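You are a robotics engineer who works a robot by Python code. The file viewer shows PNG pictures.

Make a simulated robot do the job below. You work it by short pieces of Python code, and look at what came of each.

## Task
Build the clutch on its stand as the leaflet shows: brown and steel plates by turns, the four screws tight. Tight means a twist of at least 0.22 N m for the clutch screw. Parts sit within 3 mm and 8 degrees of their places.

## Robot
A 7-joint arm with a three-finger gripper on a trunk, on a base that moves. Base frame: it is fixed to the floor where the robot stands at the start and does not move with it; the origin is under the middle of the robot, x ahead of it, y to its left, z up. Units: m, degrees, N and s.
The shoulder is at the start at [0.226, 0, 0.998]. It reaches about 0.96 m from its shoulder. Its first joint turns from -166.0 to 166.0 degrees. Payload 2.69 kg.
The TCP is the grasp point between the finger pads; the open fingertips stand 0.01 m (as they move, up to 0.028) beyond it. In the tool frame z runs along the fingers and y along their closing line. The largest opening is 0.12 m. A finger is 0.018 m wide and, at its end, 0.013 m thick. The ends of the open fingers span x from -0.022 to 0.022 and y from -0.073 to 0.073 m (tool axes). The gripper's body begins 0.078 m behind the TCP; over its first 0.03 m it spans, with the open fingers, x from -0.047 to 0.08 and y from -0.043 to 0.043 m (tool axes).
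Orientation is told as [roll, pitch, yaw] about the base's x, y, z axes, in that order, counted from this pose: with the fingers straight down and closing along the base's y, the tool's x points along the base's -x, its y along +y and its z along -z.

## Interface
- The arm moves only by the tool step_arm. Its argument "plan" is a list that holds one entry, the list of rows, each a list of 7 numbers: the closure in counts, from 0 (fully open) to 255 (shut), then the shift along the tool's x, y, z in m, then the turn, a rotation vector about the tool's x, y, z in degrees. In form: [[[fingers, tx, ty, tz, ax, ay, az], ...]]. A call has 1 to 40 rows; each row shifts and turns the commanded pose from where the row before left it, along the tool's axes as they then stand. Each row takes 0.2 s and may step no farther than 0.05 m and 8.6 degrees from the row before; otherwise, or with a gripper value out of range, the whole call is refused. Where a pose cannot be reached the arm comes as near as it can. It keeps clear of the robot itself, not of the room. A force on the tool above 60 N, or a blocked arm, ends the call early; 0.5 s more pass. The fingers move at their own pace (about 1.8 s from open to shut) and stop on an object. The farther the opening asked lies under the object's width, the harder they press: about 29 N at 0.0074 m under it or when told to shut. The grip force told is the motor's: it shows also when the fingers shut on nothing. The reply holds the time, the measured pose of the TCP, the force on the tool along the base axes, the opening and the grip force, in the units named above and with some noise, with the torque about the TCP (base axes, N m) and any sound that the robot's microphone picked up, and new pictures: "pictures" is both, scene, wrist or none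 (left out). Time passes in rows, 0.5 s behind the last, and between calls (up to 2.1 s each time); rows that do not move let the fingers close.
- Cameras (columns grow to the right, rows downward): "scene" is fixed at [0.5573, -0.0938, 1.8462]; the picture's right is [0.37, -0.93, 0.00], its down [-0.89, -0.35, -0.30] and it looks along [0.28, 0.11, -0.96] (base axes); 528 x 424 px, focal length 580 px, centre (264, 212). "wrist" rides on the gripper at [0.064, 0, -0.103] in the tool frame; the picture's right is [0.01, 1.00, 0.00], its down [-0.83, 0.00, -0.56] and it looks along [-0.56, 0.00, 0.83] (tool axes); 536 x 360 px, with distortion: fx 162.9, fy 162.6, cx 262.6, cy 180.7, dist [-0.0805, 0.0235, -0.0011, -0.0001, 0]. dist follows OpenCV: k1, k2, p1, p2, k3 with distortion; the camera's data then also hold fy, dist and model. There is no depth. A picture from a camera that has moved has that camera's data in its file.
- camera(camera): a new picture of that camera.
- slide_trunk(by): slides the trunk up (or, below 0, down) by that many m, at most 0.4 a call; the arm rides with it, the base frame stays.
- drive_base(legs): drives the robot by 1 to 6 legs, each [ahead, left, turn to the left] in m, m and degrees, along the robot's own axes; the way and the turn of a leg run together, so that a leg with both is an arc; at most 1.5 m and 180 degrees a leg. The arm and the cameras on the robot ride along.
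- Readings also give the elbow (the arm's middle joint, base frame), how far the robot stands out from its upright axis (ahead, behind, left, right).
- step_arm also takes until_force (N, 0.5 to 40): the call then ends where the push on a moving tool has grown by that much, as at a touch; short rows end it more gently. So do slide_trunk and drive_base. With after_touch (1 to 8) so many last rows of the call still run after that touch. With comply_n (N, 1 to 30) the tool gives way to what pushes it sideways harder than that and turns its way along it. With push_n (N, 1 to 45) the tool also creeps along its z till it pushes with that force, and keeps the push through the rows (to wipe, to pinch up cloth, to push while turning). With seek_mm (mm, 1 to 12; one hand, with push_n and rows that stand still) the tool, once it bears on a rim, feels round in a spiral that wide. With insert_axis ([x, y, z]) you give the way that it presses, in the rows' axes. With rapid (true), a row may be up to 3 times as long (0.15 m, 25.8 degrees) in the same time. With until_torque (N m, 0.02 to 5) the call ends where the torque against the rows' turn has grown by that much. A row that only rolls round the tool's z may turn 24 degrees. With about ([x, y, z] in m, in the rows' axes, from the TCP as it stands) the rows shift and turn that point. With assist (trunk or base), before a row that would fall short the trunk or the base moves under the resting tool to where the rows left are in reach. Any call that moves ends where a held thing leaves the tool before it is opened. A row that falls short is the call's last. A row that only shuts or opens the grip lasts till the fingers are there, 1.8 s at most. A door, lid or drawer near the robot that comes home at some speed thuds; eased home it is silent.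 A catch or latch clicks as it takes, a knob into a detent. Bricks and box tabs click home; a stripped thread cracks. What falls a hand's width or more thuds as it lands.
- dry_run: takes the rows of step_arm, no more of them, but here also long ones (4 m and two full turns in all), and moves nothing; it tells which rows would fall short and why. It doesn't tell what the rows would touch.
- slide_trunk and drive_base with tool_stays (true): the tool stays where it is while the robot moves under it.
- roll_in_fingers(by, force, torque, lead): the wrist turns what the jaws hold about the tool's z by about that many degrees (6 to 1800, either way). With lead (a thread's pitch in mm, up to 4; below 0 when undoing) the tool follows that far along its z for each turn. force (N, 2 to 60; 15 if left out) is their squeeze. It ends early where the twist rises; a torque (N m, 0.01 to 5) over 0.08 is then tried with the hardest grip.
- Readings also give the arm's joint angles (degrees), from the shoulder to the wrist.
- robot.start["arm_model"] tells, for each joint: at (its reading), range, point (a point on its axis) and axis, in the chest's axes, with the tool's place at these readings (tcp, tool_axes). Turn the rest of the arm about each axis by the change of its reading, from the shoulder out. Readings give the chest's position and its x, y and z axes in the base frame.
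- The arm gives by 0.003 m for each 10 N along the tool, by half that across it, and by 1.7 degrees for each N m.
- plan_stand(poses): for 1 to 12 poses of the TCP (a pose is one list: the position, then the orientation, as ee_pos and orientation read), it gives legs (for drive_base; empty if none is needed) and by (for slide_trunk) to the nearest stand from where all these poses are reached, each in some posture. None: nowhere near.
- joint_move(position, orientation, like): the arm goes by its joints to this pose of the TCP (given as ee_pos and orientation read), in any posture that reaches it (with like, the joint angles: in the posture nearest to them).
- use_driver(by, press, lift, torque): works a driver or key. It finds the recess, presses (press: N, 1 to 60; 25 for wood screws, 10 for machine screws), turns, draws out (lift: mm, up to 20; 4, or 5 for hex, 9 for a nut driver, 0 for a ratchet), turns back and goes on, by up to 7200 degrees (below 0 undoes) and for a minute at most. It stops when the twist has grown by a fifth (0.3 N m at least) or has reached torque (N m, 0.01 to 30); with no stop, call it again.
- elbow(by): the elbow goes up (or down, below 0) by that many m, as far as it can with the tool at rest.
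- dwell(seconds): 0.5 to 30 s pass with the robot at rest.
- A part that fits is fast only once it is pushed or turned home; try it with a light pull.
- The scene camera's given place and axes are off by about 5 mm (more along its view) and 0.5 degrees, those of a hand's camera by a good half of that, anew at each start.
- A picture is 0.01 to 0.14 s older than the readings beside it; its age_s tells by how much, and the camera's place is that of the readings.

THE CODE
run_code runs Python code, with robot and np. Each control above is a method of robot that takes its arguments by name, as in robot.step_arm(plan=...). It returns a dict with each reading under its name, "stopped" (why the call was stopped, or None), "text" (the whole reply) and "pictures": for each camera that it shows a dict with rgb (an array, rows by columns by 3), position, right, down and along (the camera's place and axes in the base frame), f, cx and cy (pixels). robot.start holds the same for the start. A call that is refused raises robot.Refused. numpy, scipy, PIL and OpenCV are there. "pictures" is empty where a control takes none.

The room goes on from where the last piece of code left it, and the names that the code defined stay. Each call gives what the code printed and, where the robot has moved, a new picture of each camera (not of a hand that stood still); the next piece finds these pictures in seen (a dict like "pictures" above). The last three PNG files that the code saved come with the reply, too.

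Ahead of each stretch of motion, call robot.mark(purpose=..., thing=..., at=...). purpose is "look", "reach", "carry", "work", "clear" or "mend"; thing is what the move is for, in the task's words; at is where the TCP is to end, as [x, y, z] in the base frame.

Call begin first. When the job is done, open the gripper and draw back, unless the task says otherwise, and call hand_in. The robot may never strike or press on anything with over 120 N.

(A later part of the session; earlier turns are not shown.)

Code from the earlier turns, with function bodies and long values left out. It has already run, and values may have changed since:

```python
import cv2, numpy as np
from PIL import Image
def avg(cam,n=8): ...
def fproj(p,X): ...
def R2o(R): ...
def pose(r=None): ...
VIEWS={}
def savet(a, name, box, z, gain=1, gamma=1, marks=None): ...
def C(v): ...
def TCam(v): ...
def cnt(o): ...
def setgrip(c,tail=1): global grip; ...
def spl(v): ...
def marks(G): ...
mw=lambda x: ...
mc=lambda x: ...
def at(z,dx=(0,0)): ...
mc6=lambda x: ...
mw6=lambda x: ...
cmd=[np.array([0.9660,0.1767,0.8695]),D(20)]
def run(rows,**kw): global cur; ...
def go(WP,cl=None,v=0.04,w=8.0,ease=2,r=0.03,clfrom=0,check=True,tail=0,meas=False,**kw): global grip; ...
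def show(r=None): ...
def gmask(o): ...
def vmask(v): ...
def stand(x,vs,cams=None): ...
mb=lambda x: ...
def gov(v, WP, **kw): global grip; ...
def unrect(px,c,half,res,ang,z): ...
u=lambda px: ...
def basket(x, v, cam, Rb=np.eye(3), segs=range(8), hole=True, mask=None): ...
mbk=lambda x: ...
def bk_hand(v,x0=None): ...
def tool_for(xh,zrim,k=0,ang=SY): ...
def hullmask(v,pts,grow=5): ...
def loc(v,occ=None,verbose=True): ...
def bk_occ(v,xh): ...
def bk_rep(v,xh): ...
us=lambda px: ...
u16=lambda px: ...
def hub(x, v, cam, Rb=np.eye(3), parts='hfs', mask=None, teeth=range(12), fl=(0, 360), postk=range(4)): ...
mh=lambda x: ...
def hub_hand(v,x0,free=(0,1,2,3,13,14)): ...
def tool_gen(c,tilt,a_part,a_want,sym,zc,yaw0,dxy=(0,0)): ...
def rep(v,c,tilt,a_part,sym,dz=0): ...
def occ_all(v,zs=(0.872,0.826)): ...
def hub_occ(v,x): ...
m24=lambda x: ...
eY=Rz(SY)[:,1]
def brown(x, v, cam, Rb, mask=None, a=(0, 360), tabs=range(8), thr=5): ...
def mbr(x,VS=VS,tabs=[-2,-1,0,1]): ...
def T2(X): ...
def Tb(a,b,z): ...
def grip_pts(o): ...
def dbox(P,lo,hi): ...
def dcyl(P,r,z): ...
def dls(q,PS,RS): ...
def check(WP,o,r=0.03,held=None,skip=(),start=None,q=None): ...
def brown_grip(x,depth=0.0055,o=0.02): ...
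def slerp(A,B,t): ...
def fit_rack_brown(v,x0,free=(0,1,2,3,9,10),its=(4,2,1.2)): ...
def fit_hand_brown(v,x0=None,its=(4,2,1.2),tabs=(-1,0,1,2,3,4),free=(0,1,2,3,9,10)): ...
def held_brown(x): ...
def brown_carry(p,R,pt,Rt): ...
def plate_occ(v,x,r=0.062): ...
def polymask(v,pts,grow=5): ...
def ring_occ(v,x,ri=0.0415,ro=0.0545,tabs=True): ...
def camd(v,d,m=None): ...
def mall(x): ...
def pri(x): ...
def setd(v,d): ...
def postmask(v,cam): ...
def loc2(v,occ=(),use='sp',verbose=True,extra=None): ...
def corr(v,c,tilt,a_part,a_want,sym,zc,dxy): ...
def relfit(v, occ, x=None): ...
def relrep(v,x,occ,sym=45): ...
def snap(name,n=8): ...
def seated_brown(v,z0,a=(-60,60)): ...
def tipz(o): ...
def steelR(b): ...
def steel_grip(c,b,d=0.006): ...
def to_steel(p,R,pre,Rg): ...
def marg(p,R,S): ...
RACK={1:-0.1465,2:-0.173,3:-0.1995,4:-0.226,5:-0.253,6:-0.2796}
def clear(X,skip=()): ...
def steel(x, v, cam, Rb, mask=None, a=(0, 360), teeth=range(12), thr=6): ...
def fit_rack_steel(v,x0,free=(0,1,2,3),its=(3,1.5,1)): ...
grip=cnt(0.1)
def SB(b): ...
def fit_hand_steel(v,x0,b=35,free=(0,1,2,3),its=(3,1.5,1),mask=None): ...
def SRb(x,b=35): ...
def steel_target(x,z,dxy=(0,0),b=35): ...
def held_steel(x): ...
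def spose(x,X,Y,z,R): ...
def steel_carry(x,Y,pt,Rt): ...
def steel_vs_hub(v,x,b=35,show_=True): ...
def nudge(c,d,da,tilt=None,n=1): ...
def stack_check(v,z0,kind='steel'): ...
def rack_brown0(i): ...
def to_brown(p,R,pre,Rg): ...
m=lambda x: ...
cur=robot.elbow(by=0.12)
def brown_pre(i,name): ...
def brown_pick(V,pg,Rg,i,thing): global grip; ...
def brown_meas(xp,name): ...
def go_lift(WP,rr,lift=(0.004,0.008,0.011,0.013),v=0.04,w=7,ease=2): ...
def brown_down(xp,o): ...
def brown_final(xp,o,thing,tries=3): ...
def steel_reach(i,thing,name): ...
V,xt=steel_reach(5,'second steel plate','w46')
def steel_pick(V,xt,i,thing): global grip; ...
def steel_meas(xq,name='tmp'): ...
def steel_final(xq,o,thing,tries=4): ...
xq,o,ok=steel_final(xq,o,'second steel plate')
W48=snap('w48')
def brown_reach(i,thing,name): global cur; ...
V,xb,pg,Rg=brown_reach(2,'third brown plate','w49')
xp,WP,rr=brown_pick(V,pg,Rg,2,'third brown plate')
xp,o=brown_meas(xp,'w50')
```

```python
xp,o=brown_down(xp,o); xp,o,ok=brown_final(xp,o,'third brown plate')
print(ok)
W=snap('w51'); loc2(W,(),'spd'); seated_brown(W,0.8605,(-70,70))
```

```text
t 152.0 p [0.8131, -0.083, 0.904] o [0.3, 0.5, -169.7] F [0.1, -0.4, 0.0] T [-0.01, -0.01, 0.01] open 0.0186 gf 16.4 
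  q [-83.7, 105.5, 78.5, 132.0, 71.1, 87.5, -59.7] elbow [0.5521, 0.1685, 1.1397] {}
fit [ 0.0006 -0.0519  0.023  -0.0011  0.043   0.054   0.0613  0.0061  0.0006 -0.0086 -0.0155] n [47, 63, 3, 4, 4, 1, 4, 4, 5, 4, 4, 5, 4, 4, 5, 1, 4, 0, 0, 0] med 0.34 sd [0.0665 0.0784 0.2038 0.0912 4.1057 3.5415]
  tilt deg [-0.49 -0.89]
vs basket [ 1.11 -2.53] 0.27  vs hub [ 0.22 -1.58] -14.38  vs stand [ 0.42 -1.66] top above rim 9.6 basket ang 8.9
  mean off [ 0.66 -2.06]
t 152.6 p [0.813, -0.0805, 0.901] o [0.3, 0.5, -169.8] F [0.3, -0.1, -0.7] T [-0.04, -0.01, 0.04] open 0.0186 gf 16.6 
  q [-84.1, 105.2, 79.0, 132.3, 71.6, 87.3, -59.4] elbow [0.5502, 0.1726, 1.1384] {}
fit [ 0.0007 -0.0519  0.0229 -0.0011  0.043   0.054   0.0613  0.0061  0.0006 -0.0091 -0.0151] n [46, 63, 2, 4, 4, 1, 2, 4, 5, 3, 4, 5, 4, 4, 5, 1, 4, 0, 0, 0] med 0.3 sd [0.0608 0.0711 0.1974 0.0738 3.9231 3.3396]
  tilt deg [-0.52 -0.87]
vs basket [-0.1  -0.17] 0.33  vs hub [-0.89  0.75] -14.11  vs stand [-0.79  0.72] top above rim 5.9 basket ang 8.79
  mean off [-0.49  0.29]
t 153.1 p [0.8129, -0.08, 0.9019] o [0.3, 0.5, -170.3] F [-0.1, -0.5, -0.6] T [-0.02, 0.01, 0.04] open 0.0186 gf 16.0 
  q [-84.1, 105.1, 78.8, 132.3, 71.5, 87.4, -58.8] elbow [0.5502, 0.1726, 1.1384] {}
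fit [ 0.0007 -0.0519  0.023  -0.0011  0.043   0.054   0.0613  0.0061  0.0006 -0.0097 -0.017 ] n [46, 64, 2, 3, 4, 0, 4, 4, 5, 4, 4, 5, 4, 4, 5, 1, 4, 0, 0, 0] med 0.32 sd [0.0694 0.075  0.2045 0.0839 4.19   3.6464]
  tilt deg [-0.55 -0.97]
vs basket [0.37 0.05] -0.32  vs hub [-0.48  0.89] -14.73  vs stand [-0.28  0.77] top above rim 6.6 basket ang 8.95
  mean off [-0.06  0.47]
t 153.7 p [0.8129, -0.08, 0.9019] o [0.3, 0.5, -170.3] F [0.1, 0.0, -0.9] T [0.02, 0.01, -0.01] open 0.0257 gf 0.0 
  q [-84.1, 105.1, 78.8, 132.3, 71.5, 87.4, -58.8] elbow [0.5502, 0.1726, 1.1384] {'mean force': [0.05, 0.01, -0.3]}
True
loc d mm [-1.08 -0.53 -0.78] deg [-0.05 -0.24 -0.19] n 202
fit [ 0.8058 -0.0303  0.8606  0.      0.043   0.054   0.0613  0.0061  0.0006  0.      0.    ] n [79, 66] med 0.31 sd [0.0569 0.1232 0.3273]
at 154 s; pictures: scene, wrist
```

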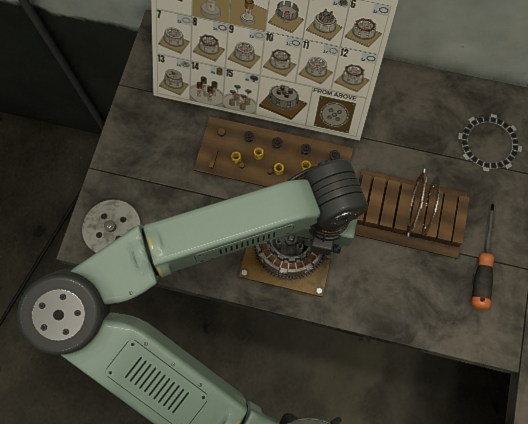

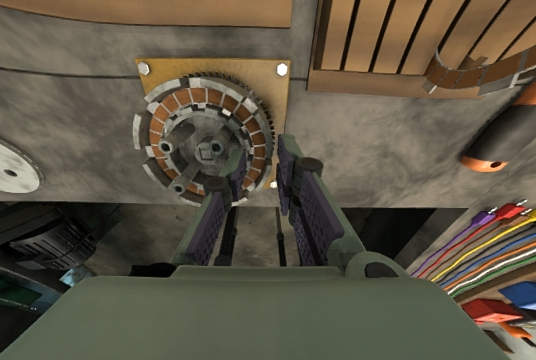

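```python
import inspect
V,xt=steel_reach(4,'third steel plate','w52')
print(xt)
```

```text
{('hand', 'pl4'): (17, 0.97), ('hand', 'block'): (23, 0.97)}
q end [ -4. 115. 125.  84.  74. 115.  17.] min margin 0 elbow z min 1.103
t 158.1 p [0.9552, -0.2687, 0.8823] o [0.1, -55.2, 98.6] F [-0.7, 0.1, -0.4] T [-0.03, -0.03, -0.02] open 0.12 gf 0.0 
  q [-3.4, 114.3, 124.4, 83.9, 73.4, 115.3, 16.2] elbow [0.8174, -0.1772, 1.1699] {}
  err mm [-1.3 -0.3 -0.4] cmd-meas [ 0.6  0.9 -0.5]
fit [ 0.9533 -0.2391  0.8614  0.0206  0.042   0.054   0.0383  0.0038  0.      0.      0.    ] n [95, 3, 3, 3, 4, 3, 1, 3, 3, 3, 3, 3, 4, 3, 3, 3, 4, 3, 3, 3, 4, 3, 1, 2, 4, 3, 3, 3, 4] med 0.22 sd [0.0495 0.1445 0.0515 0.1091]
[[ 0.1163 -0.2283  0.8614]]
[ 0.9533 -0.2391  0.8614  0.0206  0.042   0.054   0.0383  0.0038  0.      0.      0.    ]
at 158 s; pictures: scene, wrist, a.png
```

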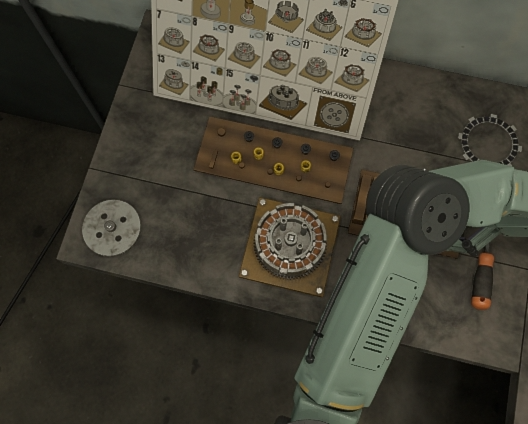

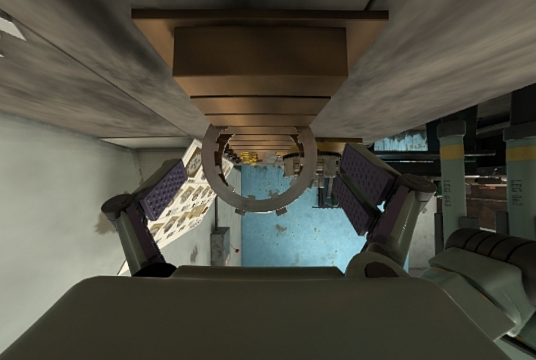

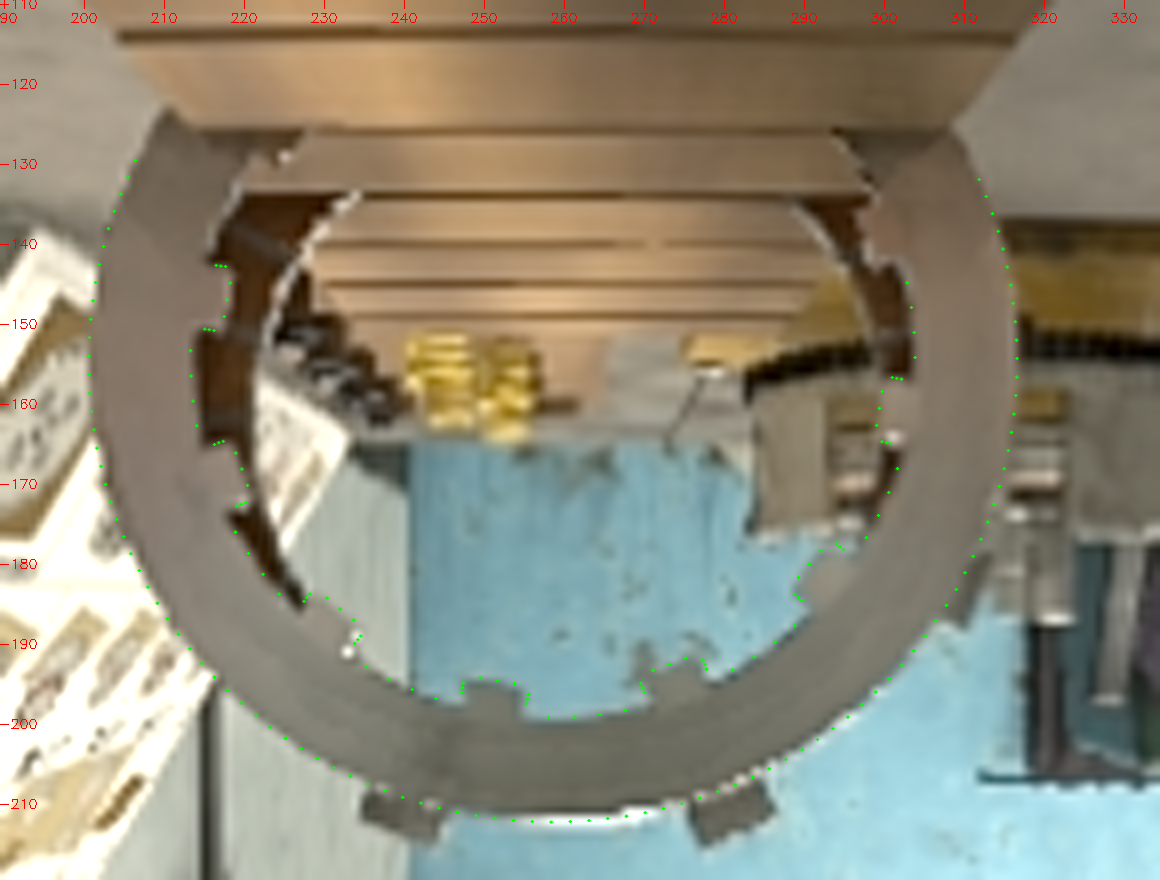

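```python
xq=steel_pick(V,xt,4,'third steel plate')
xq,o=steel_meas(xq)
```

```text
t 159.6 p [0.9539, -0.2457, 0.8655] o [0.0, -55.1, 98.1] F [0.3, 0.1, 0.1] T [0.02, 0.0, -0.05] open 0.12 gf 0.1 
  q [-6.3, 114.1, 125.0, 87.4, 75.0, 112.9, 15.8] elbow [0.8192, -0.1621, 1.1684] {}
fit [ 0.9534 -0.2394  0.8604  0.0207  0.042   0.054   0.0383  0.0038  0.      0.      0.    ] n [87, 3, 3, 3, 1, 3, 1, 3, 4, 2, 3, 3, 4, 3, 3, 3, 4, 3, 3, 3, 4, 3, 3, 3, 4, 3, 3, 3, 0] med 0.22 sd [0.0475 0.1176 0.0541 0.0995]
still to go [ 0.0181 -0.3897 -0.592 ]
t 160.7 p [0.9545, -0.2464, 0.8656] o [0.0, -55.1, 98.1] F [2.0, -0.1, -1.3] T [-0.01, -0.02, -0.02] open 0.1083 gf 27.9 
  q [-6.2, 114.0, 125.0, 87.2, 75.0, 113.0, 15.8] elbow [0.8192, -0.1621, 1.1684] {'mean force': [-0.08, -0.29, -0.08]}
fit [-0.0004  0.0001  0.0094  0.0207  0.042   0.054   0.0383  0.0038  0.      0.002   0.012 ] n [36, 3, 3, 3, 1, 3, 2, 3, 4, 1, 3, 3, 4, 3, 3, 3, 1, 0, 0, 0, 0, 0, 0, 0, 0, 0, 0, 0, 0, 0, 0, 0, 4, 3, 3, 3, 4, 3, 3, 3, 4, 3, 3, 3, 4, 3, 3, 2, 1] med 0.24 sd [0.1216 0.0634 0.1283 0.0905]
  tilt deg [0.11 0.69]
{('hand', 'pl3'): (15, 0.0), ('held', 'block'): (12, 0.0), ('held', 'pl3'): (16, 0.41), ('hand', 'posts'): (22, 0.97), ('hand', 'basket'): (17, 0.97), ('held', 'posts'): (12, 0.97)}
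q end [-105.   88.   77.  124.   58.   80.   52.] min margin 0 elbow z min 0.991
t 165.5 p [0.8045, -0.0258, 0.9124] o [-0.1, 34.4, 107.3] F [-0.2, 0.1, -2.1] T [0.04, 0.05, 0.01] open 0.1083 gf 29.1 
  q [-102.5, 79.5, 72.4, 124.6, 62.6, 87.7, 47.6] elbow [0.4355, 0.1883, 0.9789] {}
fit [ 0.0001 -0.      0.009   0.0207  0.042   0.054   0.0383  0.0038  0.      0.0068  0.0111] n [73, 3, 3, 3, 4, 3, 3, 3, 4, 3, 3, 3, 4, 3, 1, 3, 3, 3, 3, 3, 4, 3, 3, 2, 4, 3, 3, 3, 4, 3, 3, 3, 4, 3, 3, 3, 4, 3, 3, 3, 4, 3, 3, 3, 4, 3, 3, 3, 4] med 0.17 sd [0.073  0.0689 0.0685 0.0809 4.2063 3.6655]
  tilt deg [0.39 0.64]
vs hub [ 1.2  -1.15] ang 0.0 top above rim 33.7 fingertip above rim 16.1 axis [0.0049 0.0022 1.    ] hub [804.88 -29.58 896.04  53.02  40.99  37.39]
at 165 s; pictures: scene, wrist
```

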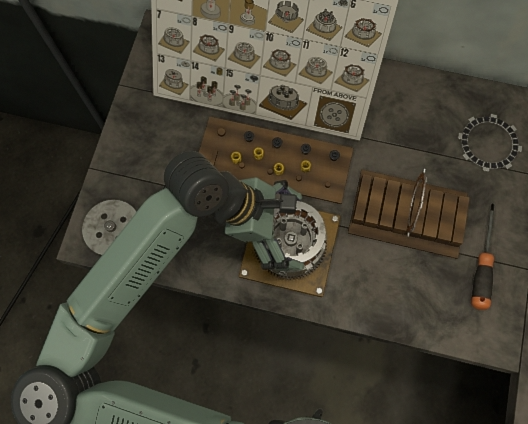

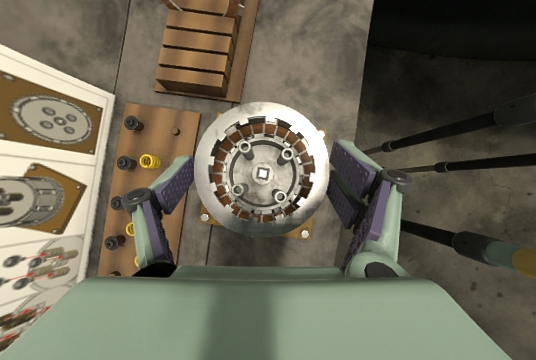

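```python
nudge(o['c'],[-o['dh'][0],-o['dh'][1],-(o['tz']-4.0)],-o['ah'],tilt=o['n'],n=3); xq,o=steel_meas(xq)
xq,o,ok=steel_final(xq,o,'third steel plate'); print(ok)
stack_check(snap('w53'),0.863)
```

```text
t 166.3 p [0.8052, -0.0245, 0.8999] o [-0.6, 34.2, 107.1] F [0.9, 0.3, -1.5] T [-0.03, -0.01, 0.0] open 0.1083 gf 28.8 
  q [-103.4, 78.9, 74.3, 125.0, 64.1, 86.5, 48.9] elbow [0.4309, 0.1856, 0.9762] {}
fit [ 0.0001 -0.      0.0089  0.0207  0.042   0.054   0.0383  0.0038  0.      0.0087  0.011 ] n [76, 3, 3, 3, 4, 3, 3, 3, 4, 3, 3, 3, 4, 3, 3, 3, 4, 3, 3, 3, 4, 3, 3, 3, 4, 3, 3, 3, 4, 3, 3, 3, 4, 3, 3, 3, 4, 3, 3, 3, 4, 3, 3, 3, 4, 3, 3, 3, 3] med 0.16 sd [0.0719 0.0694 0.0695 0.0834 4.2516 3.7762]
  tilt deg [0.5  0.63]
vs hub [1.35 0.5 ] ang -0.15 top above rim 21.2 fingertip above rim 3.2 axis [ 0.0009 -0.0028  1.    ] hub [805.49 -29.83 896.06  53.25  40.93  37.37]
t 166.8 p [0.8022, -0.0247, 0.899] o [-0.6, 34.2, 107.1] F [-1.2, 0.5, 0.0] T [-0.03, -0.02, 0.0] open 0.1083 gf 28.3 
  q [-103.7, 78.7, 74.6, 125.5, 64.3, 86.4, 48.9] elbow [0.4296, 0.1854, 0.9776] {}
fit [ 0.0001 -0.0001  0.009   0.0206  0.042   0.054   0.0383  0.0038  0.      0.0085  0.0114] n [76, 3, 3, 3, 4, 3, 3, 3, 4, 3, 3, 3, 4, 3, 3, 3, 4, 3, 3, 3, 4, 3, 3, 3, 4, 3, 3, 3, 4, 3, 3, 3, 4, 3, 3, 3, 4, 3, 3, 3, 4, 3, 3, 3, 4, 2, 2, 0, 3] med 0.15 sd [0.068  0.0692 0.0674 0.0806 4.2493 3.6202]
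  tilt deg [0.48 0.65]
vs hub [-0.47 -0.49] ang -0.09 top above rim 19.2 fingertip above rim 1.1 axis [ 0.0006 -0.0025  1.    ] hub [804.31 -29.02 897.23  53.15  41.03  37.18]
t 167.2 p [0.8016, -0.0242, 0.9006] o [-0.6, 34.2, 107.1] F [0.0, -0.2, -0.9] T [-0.01, -0.04, 0.01] open 0.1083 gf 28.1 
  q [-103.7, 78.7, 74.5, 125.4, 64.2, 86.6, 48.9] elbow [0.4296, 0.1854, 0.9776] {}
fit [ 0.0001 -0.0001  0.009   0.0206  0.042   0.054   0.0383  0.0038  0.      0.0093  0.0117] n [72, 3, 3, 3, 4, 3, 3, 3, 4, 3, 3, 3, 4, 3, 3, 3, 4, 3, 3, 3, 4, 3, 3, 3, 4, 3, 3, 3, 4, 3, 3, 3, 4, 3, 3, 3, 4, 3, 3, 3, 4, 3, 3, 3, 4, 2, 3, 1, 3] med 0.14 sd [0.0692 0.0645 0.0721 0.0749 4.0469 3.6507]
  tilt deg [0.53 0.67]
vs hub [-0.79  0.35] ang -0.03 top above rim 19.9 fingertip above rim 1.9 axis [ 0.0013 -0.002   1.    ] hub [804.04 -29.36 898.04  53.05  40.96  34.07]
t 167.7 p [0.8027, -0.025, 0.8988] o [-0.6, 34.2, 107.2] F [0.5, -0.5, -1.0] T [-0.02, -0.02, -0.03] open 0.1083 gf 28.4 
  q [-103.6, 78.8, 74.5, 125.2, 64.2, 86.6, 49.0] elbow [0.4287, 0.1837, 0.9757] {}
fit [ 0.0001 -0.0001  0.009   0.0206  0.042   0.054   0.0383  0.0038  0.      0.0104  0.0121] n [70, 3, 3, 3, 4, 3, 3, 3, 4, 3, 3, 3, 4, 3, 3, 3, 4, 3, 3, 3, 4, 3, 3, 3, 4, 3, 3, 3, 4, 3, 3, 3, 4, 3, 3, 3, 4, 3, 3, 3, 4, 3, 3, 3, 4, 3, 3, 3, 3] med 0.15 sd [0.0683 0.0657 0.075  0.0712 4.1634 3.594 ]
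  tilt deg [0.6  0.69]
vs hub [0.13 0.92] ang -0.14 top above rim 20.1 fingertip above rim 2.0 axis [ 0.0022 -0.0012  1.    ] hub [804.26 -30.72 896.1   53.27  41.    37.24]
t 168.2 p [0.8041, -0.0259, 0.898] o [-0.7, 34.3, 107.7] F [0.1, 0.7, 0.5] T [0.04, 0.03, -0.01] open 0.1083 gf 28.6 
  q [-103.7, 78.7, 74.7, 125.5, 64.5, 86.2, 48.4] elbow [0.4273, 0.1839, 0.9756] {}
fit [ 0.     -0.0001  0.009   0.0206  0.042   0.054   0.0383  0.0038  0.      0.0114  0.012 ] n [71, 3, 3, 3, 4, 3, 3, 3, 4, 3, 3, 3, 4, 3, 3, 3, 4, 3, 3, 3, 4, 3, 3, 3, 4, 3, 3, 3, 4, 3, 3, 3, 4, 3, 3, 3, 4, 3, 3, 3, 4, 3, 3, 3, 4, 3, 3, 1, 3] med 0.14 sd [0.067  0.064  0.07   0.072  3.9862 3.5574]
  tilt deg [0.65 0.69]
vs hub [ 0.51 -0.24] ang 0.31 top above rim 18.7 fingertip above rim 0.6 axis [0.0013 0.0003 1.    ] hub [805.34 -30.45 896.64  53.37  41.02  37.14]
t 168.8 p [0.804, -0.0258, 0.898] o [-0.7, 34.3, 107.7] F [-0.4, 0.7, -0.1] T [-0.02, -0.02, -0.01] open 0.1151 gf 0.0 
  q [-103.7, 78.7, 74.7, 125.5, 64.5, 86.2, 48.4] elbow [0.4273, 0.1839, 0.9756] {'mean force': [0.12, 0.19, -0.13]}
True
plate top z 0.8632 basket-hub mm [-0.6   0.77] basket angle 8.91 plate-hub [-0.31 -0.12]
at 169 s; pictures: scene, wrist
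```

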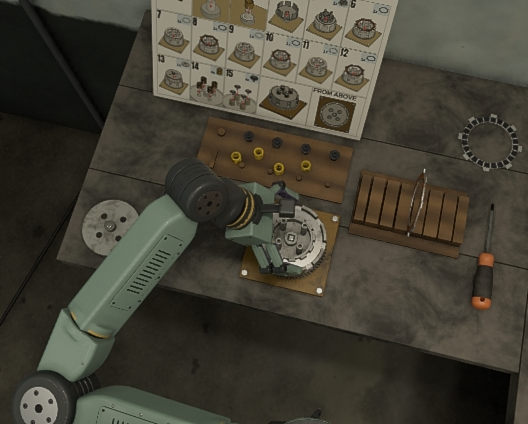

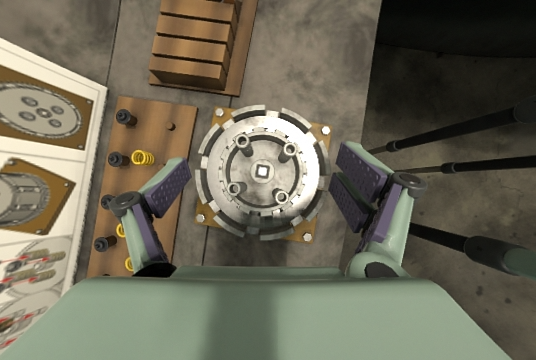

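```python
V,xb,pg,Rg=brown_reach(3,'fourth brown plate','w54')
print(xb,pg)
```

```text
t 170.1 p [0.804, -0.0258, 0.8982] o [-0.7, 34.3, 107.7] F [-0.4, 0.3, 0.1] T [-0.02, 0.0, 0.0] open 0.1151 gf 0.0 
  q [-107.1, 97.3, 84.4, 125.5, 52.4, 70.2, 58.4] elbow [0.4121, 0.1833, 1.0852] {}
{('hand', 'basket'): (2, 0.0), ('hand', 'pl3'): (8, 0.97), ('hand', 'board'): (26, 0.97), ('hand', 'block'): (17, 0.97)}
q end [-76.  88. 106. 100.  -4.  57.  -5.] min margin 22 elbow z min 0.973
t 174.0 p [0.9573, -0.1594, 0.914] o [89.4, -22.4, -172.2] F [-0.5, -0.7, -0.8] T [-0.04, -0.03, 0.01] open 0.0337 gf 0.1 
  q [-77.4, 88.6, 105.6, 99.2, -4.1, 60.8, -5.3] elbow [0.5941, 0.175, 1.0129] {}
  err mm [-2.3  0.4  0. ] cmd-meas [ 1.6 -0.3 -0. ]
fit [ 0.9473 -0.2097  0.8649  0.0222  0.043   0.054   0.0613  0.0061  0.0006 -0.005   0.012 ] n [30, 39, 0, 0, 0, 5, 4, 4, 5, 4, 4, 5, 4, 4, 5, 4, 4] med 0.23 sd [0.1001 0.2699 0.0851 0.0989]
to go [ 2.8706  0.1527 26.5949] [[ 0.1147 -0.1983  0.8649]]
[ 0.9473 -0.2097  0.8649  0.0222  0.043   0.054   0.0613  0.0061  0.0006 -0.005   0.012 ] [ 0.9635 -0.1854  0.9128]
at 174 s; pictures: scene, wrist, a.png
```

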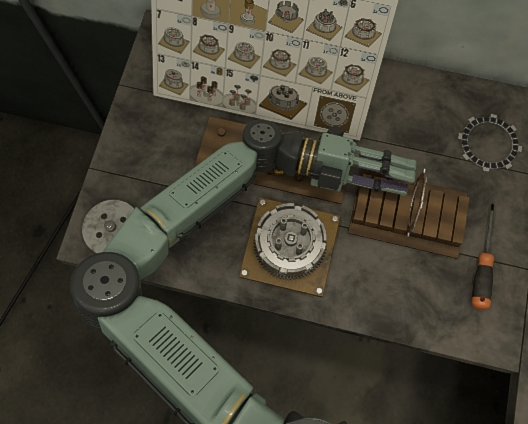

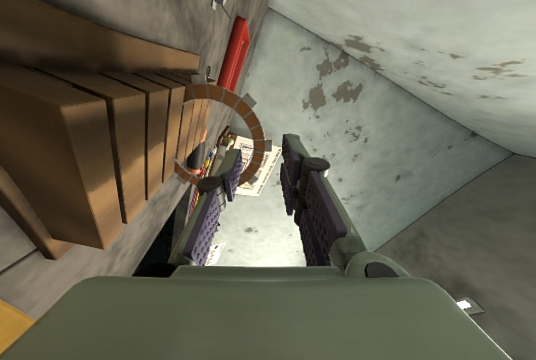

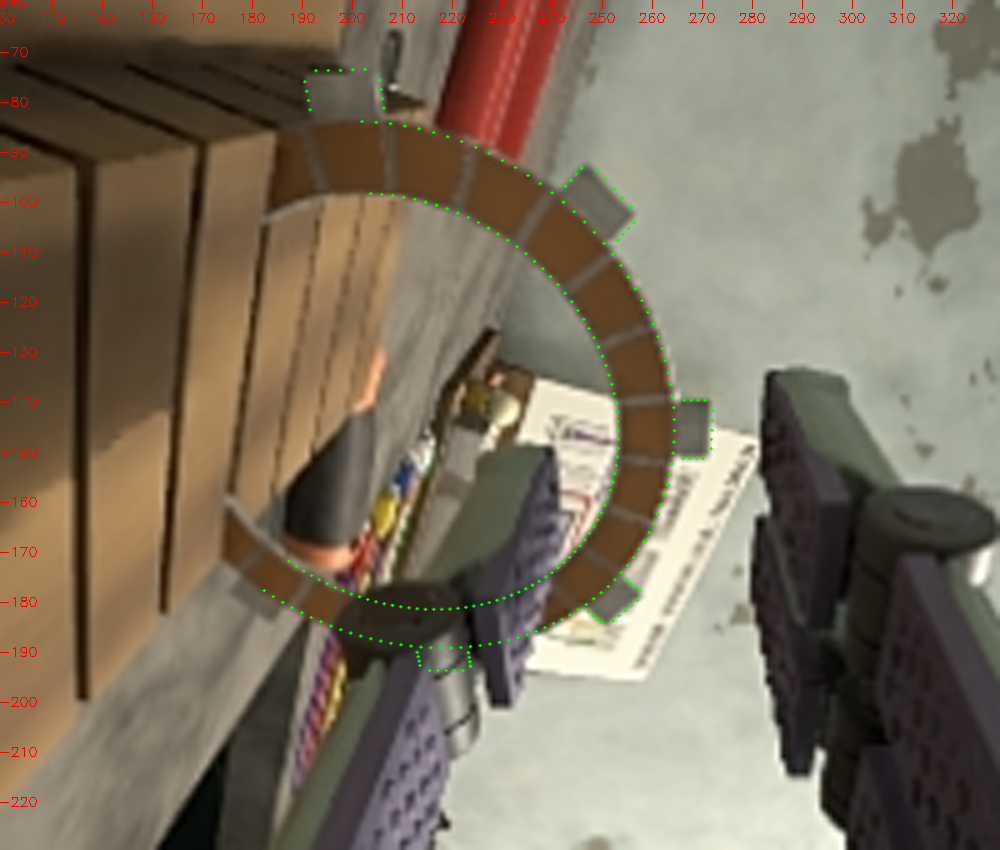

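```python
xp,WP,rr=brown_pick(V,pg,Rg,3,'fourth brown plate')
```

```text
t 175.8 p [0.9666, -0.1847, 0.9144] o [89.4, -22.4, -171.5] F [1.4, -0.2, 0.0] T [0.03, 0.0, -0.01] open 0.0337 gf 0.0 
  q [-75.3, 87.9, 105.0, 100.7, -4.0, 56.6, -5.6] elbow [0.6045, 0.1708, 1.0073] {}
fit [ 0.9481 -0.2092  0.8651  0.0227  0.043   0.054   0.0613  0.0061  0.0006 -0.005   0.012 ] n [20, 39, 0, 0, 0, 5, 4, 4, 5, 4, 4, 5, 4, 4, 5, 4, 4] med 0.25 sd [0.0631 0.2022 0.0851 0.0939]
still to go [-1.2263 -1.5601 -0.1248]
t 176.7 p [0.9625, -0.184, 0.9133] o [89.3, -22.3, -171.6] F [0.2, -0.2, 0.9] T [-0.01, 0.01, -0.02] open 0.0182 gf 14.4 
  q [-75.6, 87.9, 105.1, 101.2, -3.9, 56.3, -5.4] elbow [0.6031, 0.1699, 1.0089] {}
fit [ 0.0001 -0.052   0.0217  0.0005  0.043   0.054   0.0613  0.0061  0.0006  0.     -0.009 ] n [15, 17, 0, 3, 2, 5, 4, 4, 5, 4, 3, 0, 0, 0] med 0.25 sd [0.1303 0.1849 0.2364 0.1677]
  tilt deg [ 0.   -0.52]
{('hand', 'basket'): (28, 0.0), ('hand', 'block'): (29, 0.0), ('held', 'bench'): (15, 0.0), ('held', 'block'): (0, 0.0), ('held', 'posts'): (13, 0.97), ('hand', 'posts'): (6, 0.97)}
q end [-89. 124.  80. 130.  58.  76. -49.] min margin 0 elbow z min 0.982
at 177 s; pictures: scene, wrist
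```

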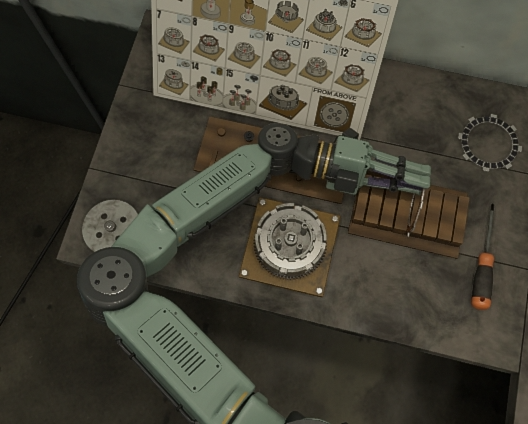

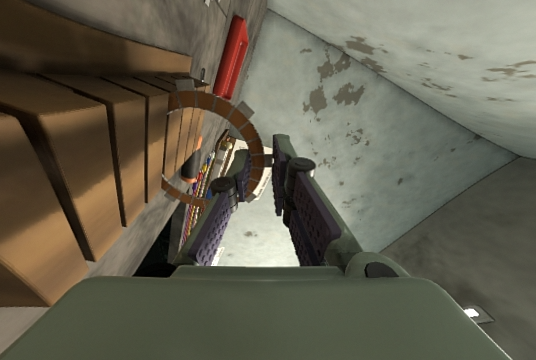

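```python
go_lift(WP,rr)
xp,o=brown_meas(xp,'w55')
```

```text
t 182.0 p [0.8105, -0.0823, 0.9273] o [0.1, 0.1, -171.5] F [0.1, 0.0, -0.1] T [0.01, -0.04, -0.02] open 0.0182 gf 15.4 
  q [-83.9, 106.8, 73.9, 130.5, 67.0, 90.7, -57.8] elbow [0.5509, 0.1667, 1.1449] {}
fit [ 0.001  -0.0521  0.0207 -0.0011  0.043   0.054   0.0613  0.0061  0.0006 -0.0047 -0.0059] n [50, 62, 4, 4, 4, 1, 4, 4, 1, 4, 4, 5, 4, 4, 5, 4, 4, 0, 0, 0] med 0.31 sd [0.0652 0.0783 0.2167 0.0791 4.0547 3.1391]
  tilt deg [-0.27 -0.34]
vs basket [-0.3  -2.29] -1.4  vs hub [-1.27 -1.72] 13.83  vs stand [-1.08 -1.23] top above rim 36.1 basket ang 8.84
  mean off [-0.78 -2.  ]
at 182 s; pictures: scene, wrist
```

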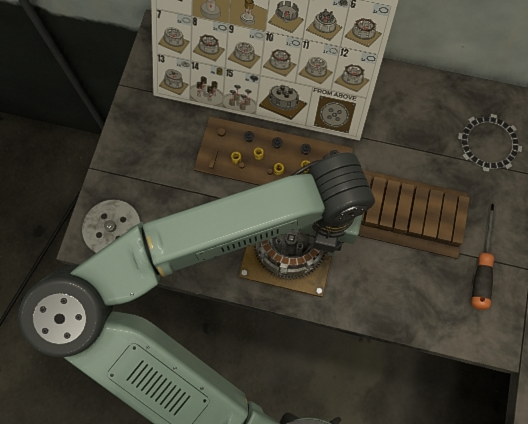

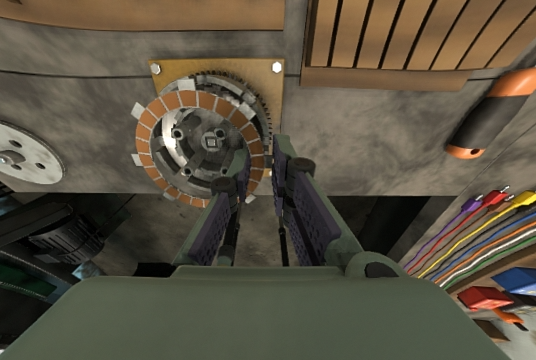

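```python
xp,o=brown_down(xp,o); xp,o,ok=brown_final(xp,o,'fourth brown plate')
print(ok)
W=snap('w56'); loc2(W,(),'spd'); seated_brown(W,0.8655,(-70,70))
```

```text
t 183.2 p [0.8131, -0.0798, 0.9036] o [0.1, 0.0, -169.9] F [1.1, -0.1, 0.6] T [-0.04, 0.03, -0.02] open 0.0182 gf 15.7 
  q [-83.7, 105.6, 77.7, 131.3, 70.2, 88.6, -59.1] elbow [0.5521, 0.1674, 1.1327] {}
fit [ 0.0009 -0.052   0.0207 -0.0009  0.043   0.054   0.0613  0.0061  0.0006 -0.003  -0.0058] n [48, 63, 2, 4, 4, 2, 3, 4, 4, 4, 4, 5, 4, 4, 4, 1, 4, 0, 0, 0] med 0.29 sd [0.0597 0.0697 0.1843 0.0918 3.82   3.3881]
  tilt deg [-0.17 -0.33]
vs basket [1.51 0.04] 0.27  vs hub [0.54 0.91] -14.39  vs stand [0.87 0.86] top above rim 11.0 basket ang 8.93
  mean off [1.02 0.47]
t 183.7 p [0.8126, -0.0814, 0.9012] o [0.1, 0.0, -169.9] F [0.1, -0.7, -0.1] T [0.02, 0.03, 0.0] open 0.0182 gf 14.9 
  q [-83.8, 105.5, 77.8, 131.6, 70.4, 88.4, -59.3] elbow [0.5536, 0.1714, 1.1327] {}
fit [ 0.001  -0.052   0.0207 -0.0008  0.043   0.054   0.0613  0.0061  0.0006 -0.0034 -0.0055] n [48, 63, 2, 4, 4, 0, 3, 4, 4, 4, 4, 5, 4, 4, 4, 0, 4, 0, 0, 0] med 0.31 sd [0.0636 0.0759 0.1882 0.0869 3.9293 3.5304]
  tilt deg [-0.2  -0.31]
vs basket [ 0.49 -0.44] 0.53  vs hub [-0.41  0.56] -14.13  vs stand [-0.03  0.59] top above rim 9.2 basket ang 8.75
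  mean off [0.04 0.06]
t 184.3 p [0.8121, -0.0816, 0.901] o [0.2, 0.0, -170.7] F [-0.9, -0.4, -1.3] T [-0.01, 0.01, 0.0] open 0.0182 gf 15.2 
  q [-83.8, 105.4, 77.8, 131.7, 70.4, 88.5, -58.6] elbow [0.55, 0.1721, 1.1345] {}
fit [ 0.001  -0.052   0.0207 -0.0008  0.043   0.054   0.0613  0.0061  0.0006 -0.0026 -0.0043] n [47, 63, 1, 4, 4, 0, 3, 4, 3, 4, 4, 5, 4, 4, 4, 0, 4, 0, 0, 0] med 0.29 sd [0.0661 0.0707 0.1808 0.0928 3.8324 3.6629]
  tilt deg [-0.15 -0.24]
vs basket [ 0.65 -0.74] -0.22  vs hub [-0.06  0.24] -14.63  vs stand [0.09 0.48] top above rim 9.2 basket ang 8.69
  mean off [ 0.29 -0.25]
t 184.9 p [0.8121, -0.0816, 0.901] o [0.2, 0.0, -170.7] F [-0.7, 0.4, -0.4] T [-0.01, 0.0, 0.01] open 0.0257 gf 0.0 
  q [-83.8, 105.4, 77.8, 131.7, 70.4, 88.5, -58.5] elbow [0.55, 0.1721, 1.1345] {'mean force': [-0.11, 0.65, 0.08]}
True
loc d mm [-0.51  0.4  -0.23] deg [ 0.02 -0.46 -0.12] n 186
fit [ 0.8051 -0.0297  0.8645  0.      0.043   0.054   0.0613  0.0061  0.0006  0.      0.    ] n [82, 81] med 0.35 sd [0.0555 0.1277 0.3264]
at 185 s; pictures: scene, wrist
```

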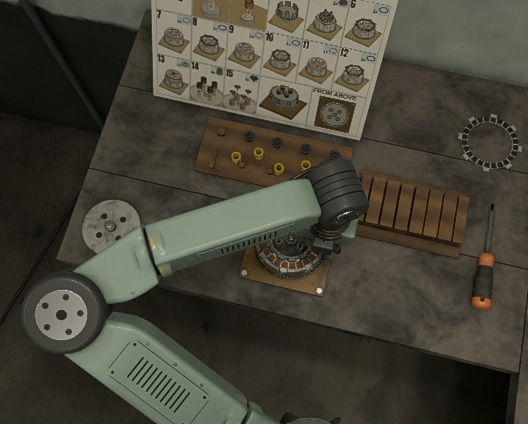

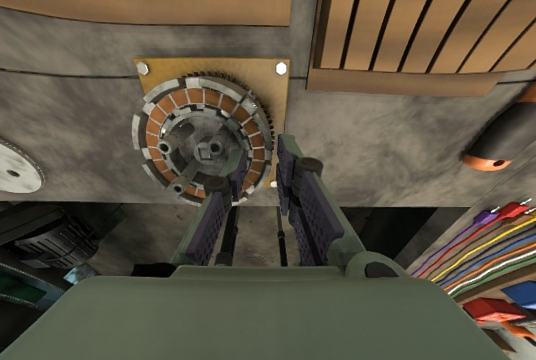

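```python
Sn=avg('scene',16);Sn['ee']=None
savet(Sn['f32'],'a.png',(70,190,150,265),12,1.2)
savet(Sn['f32'],'b.png',(150,55,370,145),6,1.0)
for k in VIEWS:
    v=VIEWS[k]
    if v.get('ee') is None: continue
    cam=C(v);uv=fproj(cam,[[0.714,0.293,0.806],[0.97,0.06,0.82],[0.93,-0.36,0.82]])
    print(k,v['ee'][0].round(3),R2o(v['ee'][1]).round() if hasattr(R2o(v['ee'][1]),'round') else R2o(v['ee'][1]),uv.round().tolist())
```

```text
w0 [0.542 0.115 1.098] [0. 0. 0.] [[325.0, 173.0], [247.0, 234.0], [133.0, 225.0]]
w1 [0.901 0.171 1.03 ] [  0. -40.   8.] [[1386782.0, -2520533.0], [182.0, 52.0], [-4127.0, -1649.0]]
w2 [0.894 0.174 1.03 ] [ -0. -40.   8.] [[313615.0, -575316.0], [181.0, 56.0], [-3803.0, -1494.0]]
w3 [0.916 0.165 0.886] [ 0.  0. 35.] [[533.0, 26.0], [151.0, 129.0], [-225797190.0, -145266471.0]]
w4 [0.911 0.171 0.84 ] [ 0.  0. 49.] [[551.0, 114.0], [102.0, 107.0], [-10000.0, -10000.0]]
w5 [ 0.805 -0.031  0.913] [ 0. -0. 30.] [[457.0, 183.0], [260.0, 234.0], [-129.0, 65.0]]
w6 [ 0.806 -0.029  0.862] [ 0. -0. 30.] [[495.0, 205.0], [258.0, 259.0], [-694.0, -35.0]]
w7 [ 0.806 -0.03   0.858] [ 0.  0. 30.] [[500.0, 207.0], [258.0, 262.0], [-795.0, -49.0]]
w8 [ 0.805 -0.03   0.85 ] [-0. -0. 30.] [[515.0, 212.0], [260.0, 267.0], [-858.0, -42.0]]
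w9 [0.966 0.177 0.869] [-0.  0. 20.] [[4730.0, -4454.0], [139.0, 113.0], [-1381582.0, -599063.0]]
w10 [ 0.809 -0.029  0.908] [ 0.  0. 30.] [[460.0, 184.0], [259.0, 236.0], [-173.0, 49.0]]
w11 [ 0.805 -0.031  0.858] [ 0. -0. 30.] [[499.0, 206.0], [259.0, 261.0], [-774.0, -39.0]]
w12 [ 0.806 -0.03   0.857] [ 0. -0. 30.] [[502.0, 207.0], [259.0, 262.0], [-769.0, -41.0]]
w13 [ 1.066 -0.152  0.9  ] [-0. -0. 81.] [[416.0, 277.0], [331.0, 241.0], [2522.0, -5064.0]]
w14 [ 1.077 -0.154  0.848] [-0.  0. 82.] [[434.0, 304.0], [345.0, 271.0], [569957.0, -1003630.0]]
w15 [ 1.077 -0.154  0.898] [ 0.  0. 82.] [[415.0, 280.0], [334.0, 244.0], [2724.0, -4748.0]]
w16 [0.774 0.021 0.927] [-2.  0. 30.] [[419.0, 184.0], [230.0, 228.0], [-165.0, 52.0]]
w17 [0.774 0.022 0.896] [-2.  1. 31.] [[433.0, 197.0], [225.0, 242.0], [-375.0, 13.0]]
w18 [0.774 0.022 0.871] [-2.  1. 31.] [[450.0, 209.0], [222.0, 254.0], [-683.0, -44.0]]
w19 [0.774 0.023 0.871] [-2.  1. 31.] [[450.0, 209.0], [222.0, 254.0], [-716.0, -50.0]]
w20 [0.776 0.149 0.895] [ 0.  0. 89.] [[301.0, 219.0], [36.0, 46.0], [-10000.0, -10000.0]]
w21 [0.777 0.147 0.856] [ 0.  0. 87.] [[308.0, 238.0], [-60.0, 32.0], [-10000.0, -10000.0]]
w22 [ 0.803 -0.03   0.937] [-0. -0. 52.] [[385.0, 222.0], [223.0, 219.0], [-917.0, -688.0]]
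w23 [ 0.806 -0.031  0.901] [ 0.  0. 52.] [[398.0, 235.0], [220.0, 234.0], [-3491.0, -2337.0]]
w24 [ 0.806 -0.031  0.901] [ 0.  0. 52.] [[397.0, 235.0], [220.0, 235.0], [-3643.0, -2432.0]]
w25 [ 0.946 -0.077  0.915] [  89.  -22. -171.] [[-10000.0, -10000.0], [-10000.0, -10000.0], [217.0, 117.0]]
w26 [ 0.952 -0.105  0.912] [  89.  -22. -171.] [[-10000.0, -10000.0], [-10000.0, -10000.0], [213.0, 120.0]]
w27 [ 0.952 -0.105  0.963] [  90.  -22. -171.] [[-10000.0, -10000.0], [-10000.0, -10000.0], [188.0, 111.0]]
w28 [ 0.812 -0.081  0.931] [  -0.    0. -172.] [[24.0, 155.0], [77.0, -160.0], [545.0, 57.0]]
w29 [ 0.814 -0.082  0.902] [  -0.    0. -171.] [[-13.0, 162.0], [-43.0, -337.0], [619.0, 49.0]]
w30 [ 0.812 -0.083  0.9  ] [  -1.    0. -171.] [[-12.0, 160.0], [-61.0, -374.0], [643.0, 40.0]]
w31 [ 0.811 -0.08   0.901] [  -0.    0. -171.] [[-10.0, 163.0], [-54.0, -362.0], [644.0, 36.0]]
w32 [ 0.811 -0.08   0.901] [  -0.    0. -171.] [[-10.0, 163.0], [-54.0, -362.0], [644.0, 36.0]]
w33 [ 0.813 -0.08   0.903] [  -0.    0. -171.] [[-7.0, 163.0], [-32.0, -322.0], [629.0, 41.0]]
w34 [ 0.812 -0.081  0.9  ] [  -0.    0. -171.] [[-12.0, 163.0], [-60.0, -365.0], [641.0, 37.0]]
w35 [ 0.811 -0.082  0.9  ] [  -0.    1. -172.] [[-14.0, 163.0], [-57.0, -360.0], [639.0, 36.0]]
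w36 [ 0.96  -0.325  0.887] [  0. -55.  98.] [[295.0, 165.0], [241.0, 160.0], [321.0, 58.0]]
w37 [ 0.962 -0.297  0.866] [  0. -55.  98.] [[297.0, 169.0], [242.0, 166.0], [359.0, 54.0]]
w38 [ 0.963 -0.3    0.902] [  0. -55.  98.] [[297.0, 162.0], [242.0, 154.0], [355.0, -19.0]]
w39 [ 0.802 -0.024  0.914] [  1.  34. 107.] [[256.0, 397.0], [127.0, 201.0], [243.0, -83.0]]
w40 [ 0.804 -0.026  0.901] [ -0.  34. 107.] [[257.0, 414.0], [121.0, 204.0], [243.0, -106.0]]
w41 [ 0.804 -0.026  0.898] [ -0.  34. 107.] [[258.0, 418.0], [119.0, 204.0], [243.0, -111.0]]
w42 [ 0.804 -0.026  0.898] [ -0.  34. 107.] [[258.0, 418.0], [119.0, 204.0], [243.0, -110.0]]
w43 [ 0.953 -0.106  0.916] [  90.  -22. -172.] [[-10000.0, -10000.0], [-10000.0, -10000.0], [210.0, 120.0]]
tmp [ 0.812 -0.082  0.901] [   0.    0. -171.] [[-20.0, 160.0], [-69.0, -391.0], [619.0, 48.0]]
w44 [ 0.811 -0.08   0.929] [  -0.    1. -171.] [[24.0, 155.0], [78.0, -165.0], [555.0, 55.0]]
w45 [ 0.811 -0.081  0.901] [  -0.    1. -171.] [[-15.0, 161.0], [-35.0, -337.0], [625.0, 45.0]]
w46 [ 0.96  -0.295  0.881] [  0. -55.  98.] [[298.0, 166.0], [242.0, 160.0], [357.0, 14.0]]
w47 [ 0.802 -0.026  0.91 ] [  0.  34. 108.] [[250.0, 405.0], [124.0, 198.0], [251.0, -87.0]]
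w48 [ 0.803 -0.024  0.898] [ -1.  35. 108.] [[252.0, 427.0], [119.0, 200.0], [250.0, -96.0]]
w49 [ 0.952 -0.136  0.914] [  89.  -22. -172.] [[-10000.0, -10000.0], [-10000.0, -10000.0], [208.0, 121.0]]
w50 [ 0.813 -0.079  0.93 ] [   0.    1. -171.] [[19.0, 155.0], [82.0, -157.0], [538.0, 64.0]]
w51 [ 0.812 -0.081  0.901] [   0.    1. -170.] [[-22.0, 160.0], [-43.0, -355.0], [609.0, 53.0]]
w52 [ 0.955 -0.269  0.882] [  0. -55.  99.] [[298.0, 165.0], [239.0, 158.0], [475.0, -206.0]]
w53 [ 0.804 -0.026  0.898] [ -1.  34. 108.] [[252.0, 419.0], [120.0, 200.0], [251.0, -108.0]]
w54 [ 0.957 -0.159  0.914] [  89.  -22. -172.] [[-10000.0, -10000.0], [-10000.0, -10000.0], [204.0, 125.0]]
w55 [ 0.81  -0.082  0.927] [   0.    0. -171.] [[17.0, 155.0], [58.0, -190.0], [554.0, 53.0]]
w56 [ 0.812 -0.081  0.901] [   0.    0. -171.] [[-20.0, 161.0], [-57.0, -371.0], [619.0, 48.0]]
at 185 s; pictures: a.png, b.png
```

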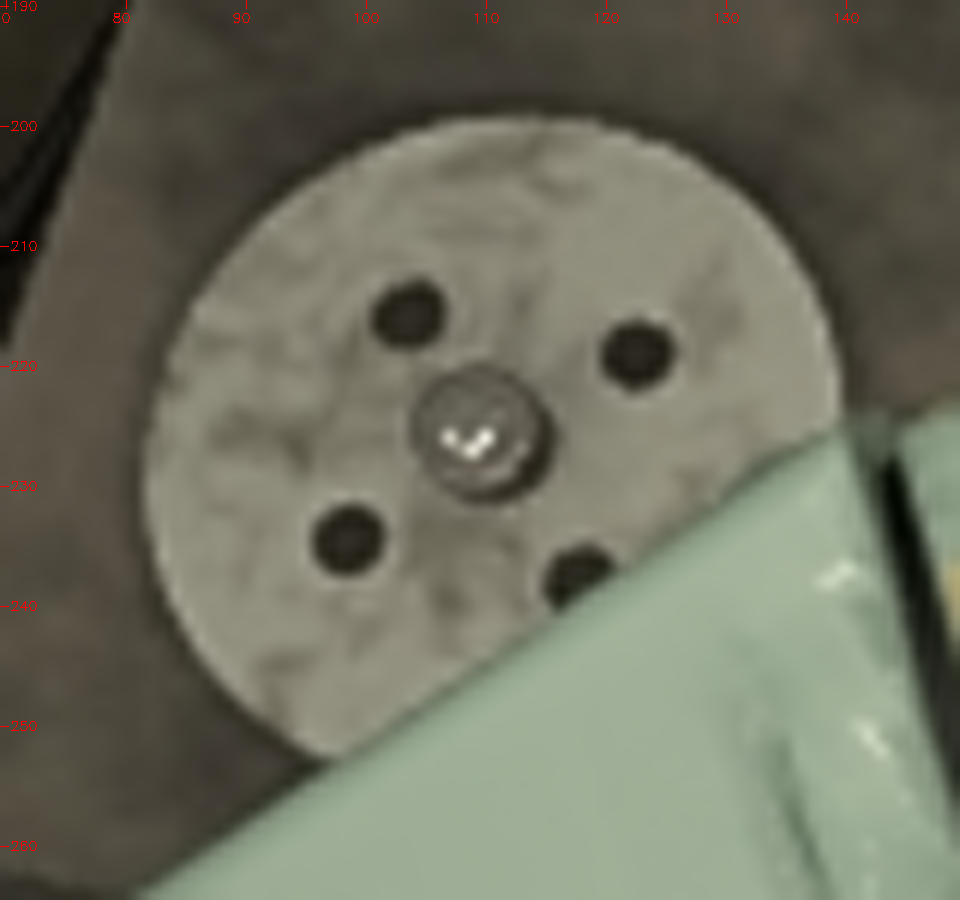

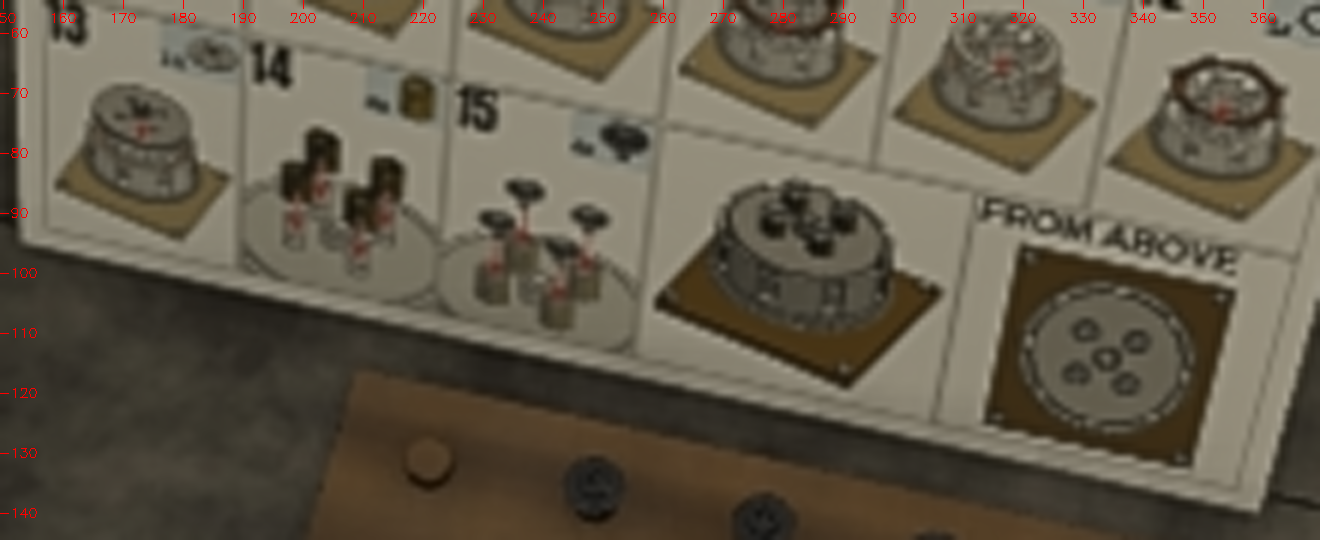

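```python
ims=[]
for k,box in (('w4',(456,60,536,150)),('w3',(456,0,536,90)),('w8',(456,170,536,260)),('w21',(270,195,350,285)),('w18',(410,165,490,255)),('w44',(0,110,80,200))):
    ims.append(savet(VIEWS[k]['f32'],None,box,6,1.0))
Image.fromarray(np.vstack([np.hstack(ims[:3]),np.hstack(ims[3:])])).save('a.png')
savet(VIEWS['w4']['f32'],'b.png',(20,20,260,200),5,1.1)
savet(VIEWS['w9']['f32'],'c.png',(60,40,260,200),6,1.1)
```

```text
at 185 s; pictures: a.png, b.png, c.png
```

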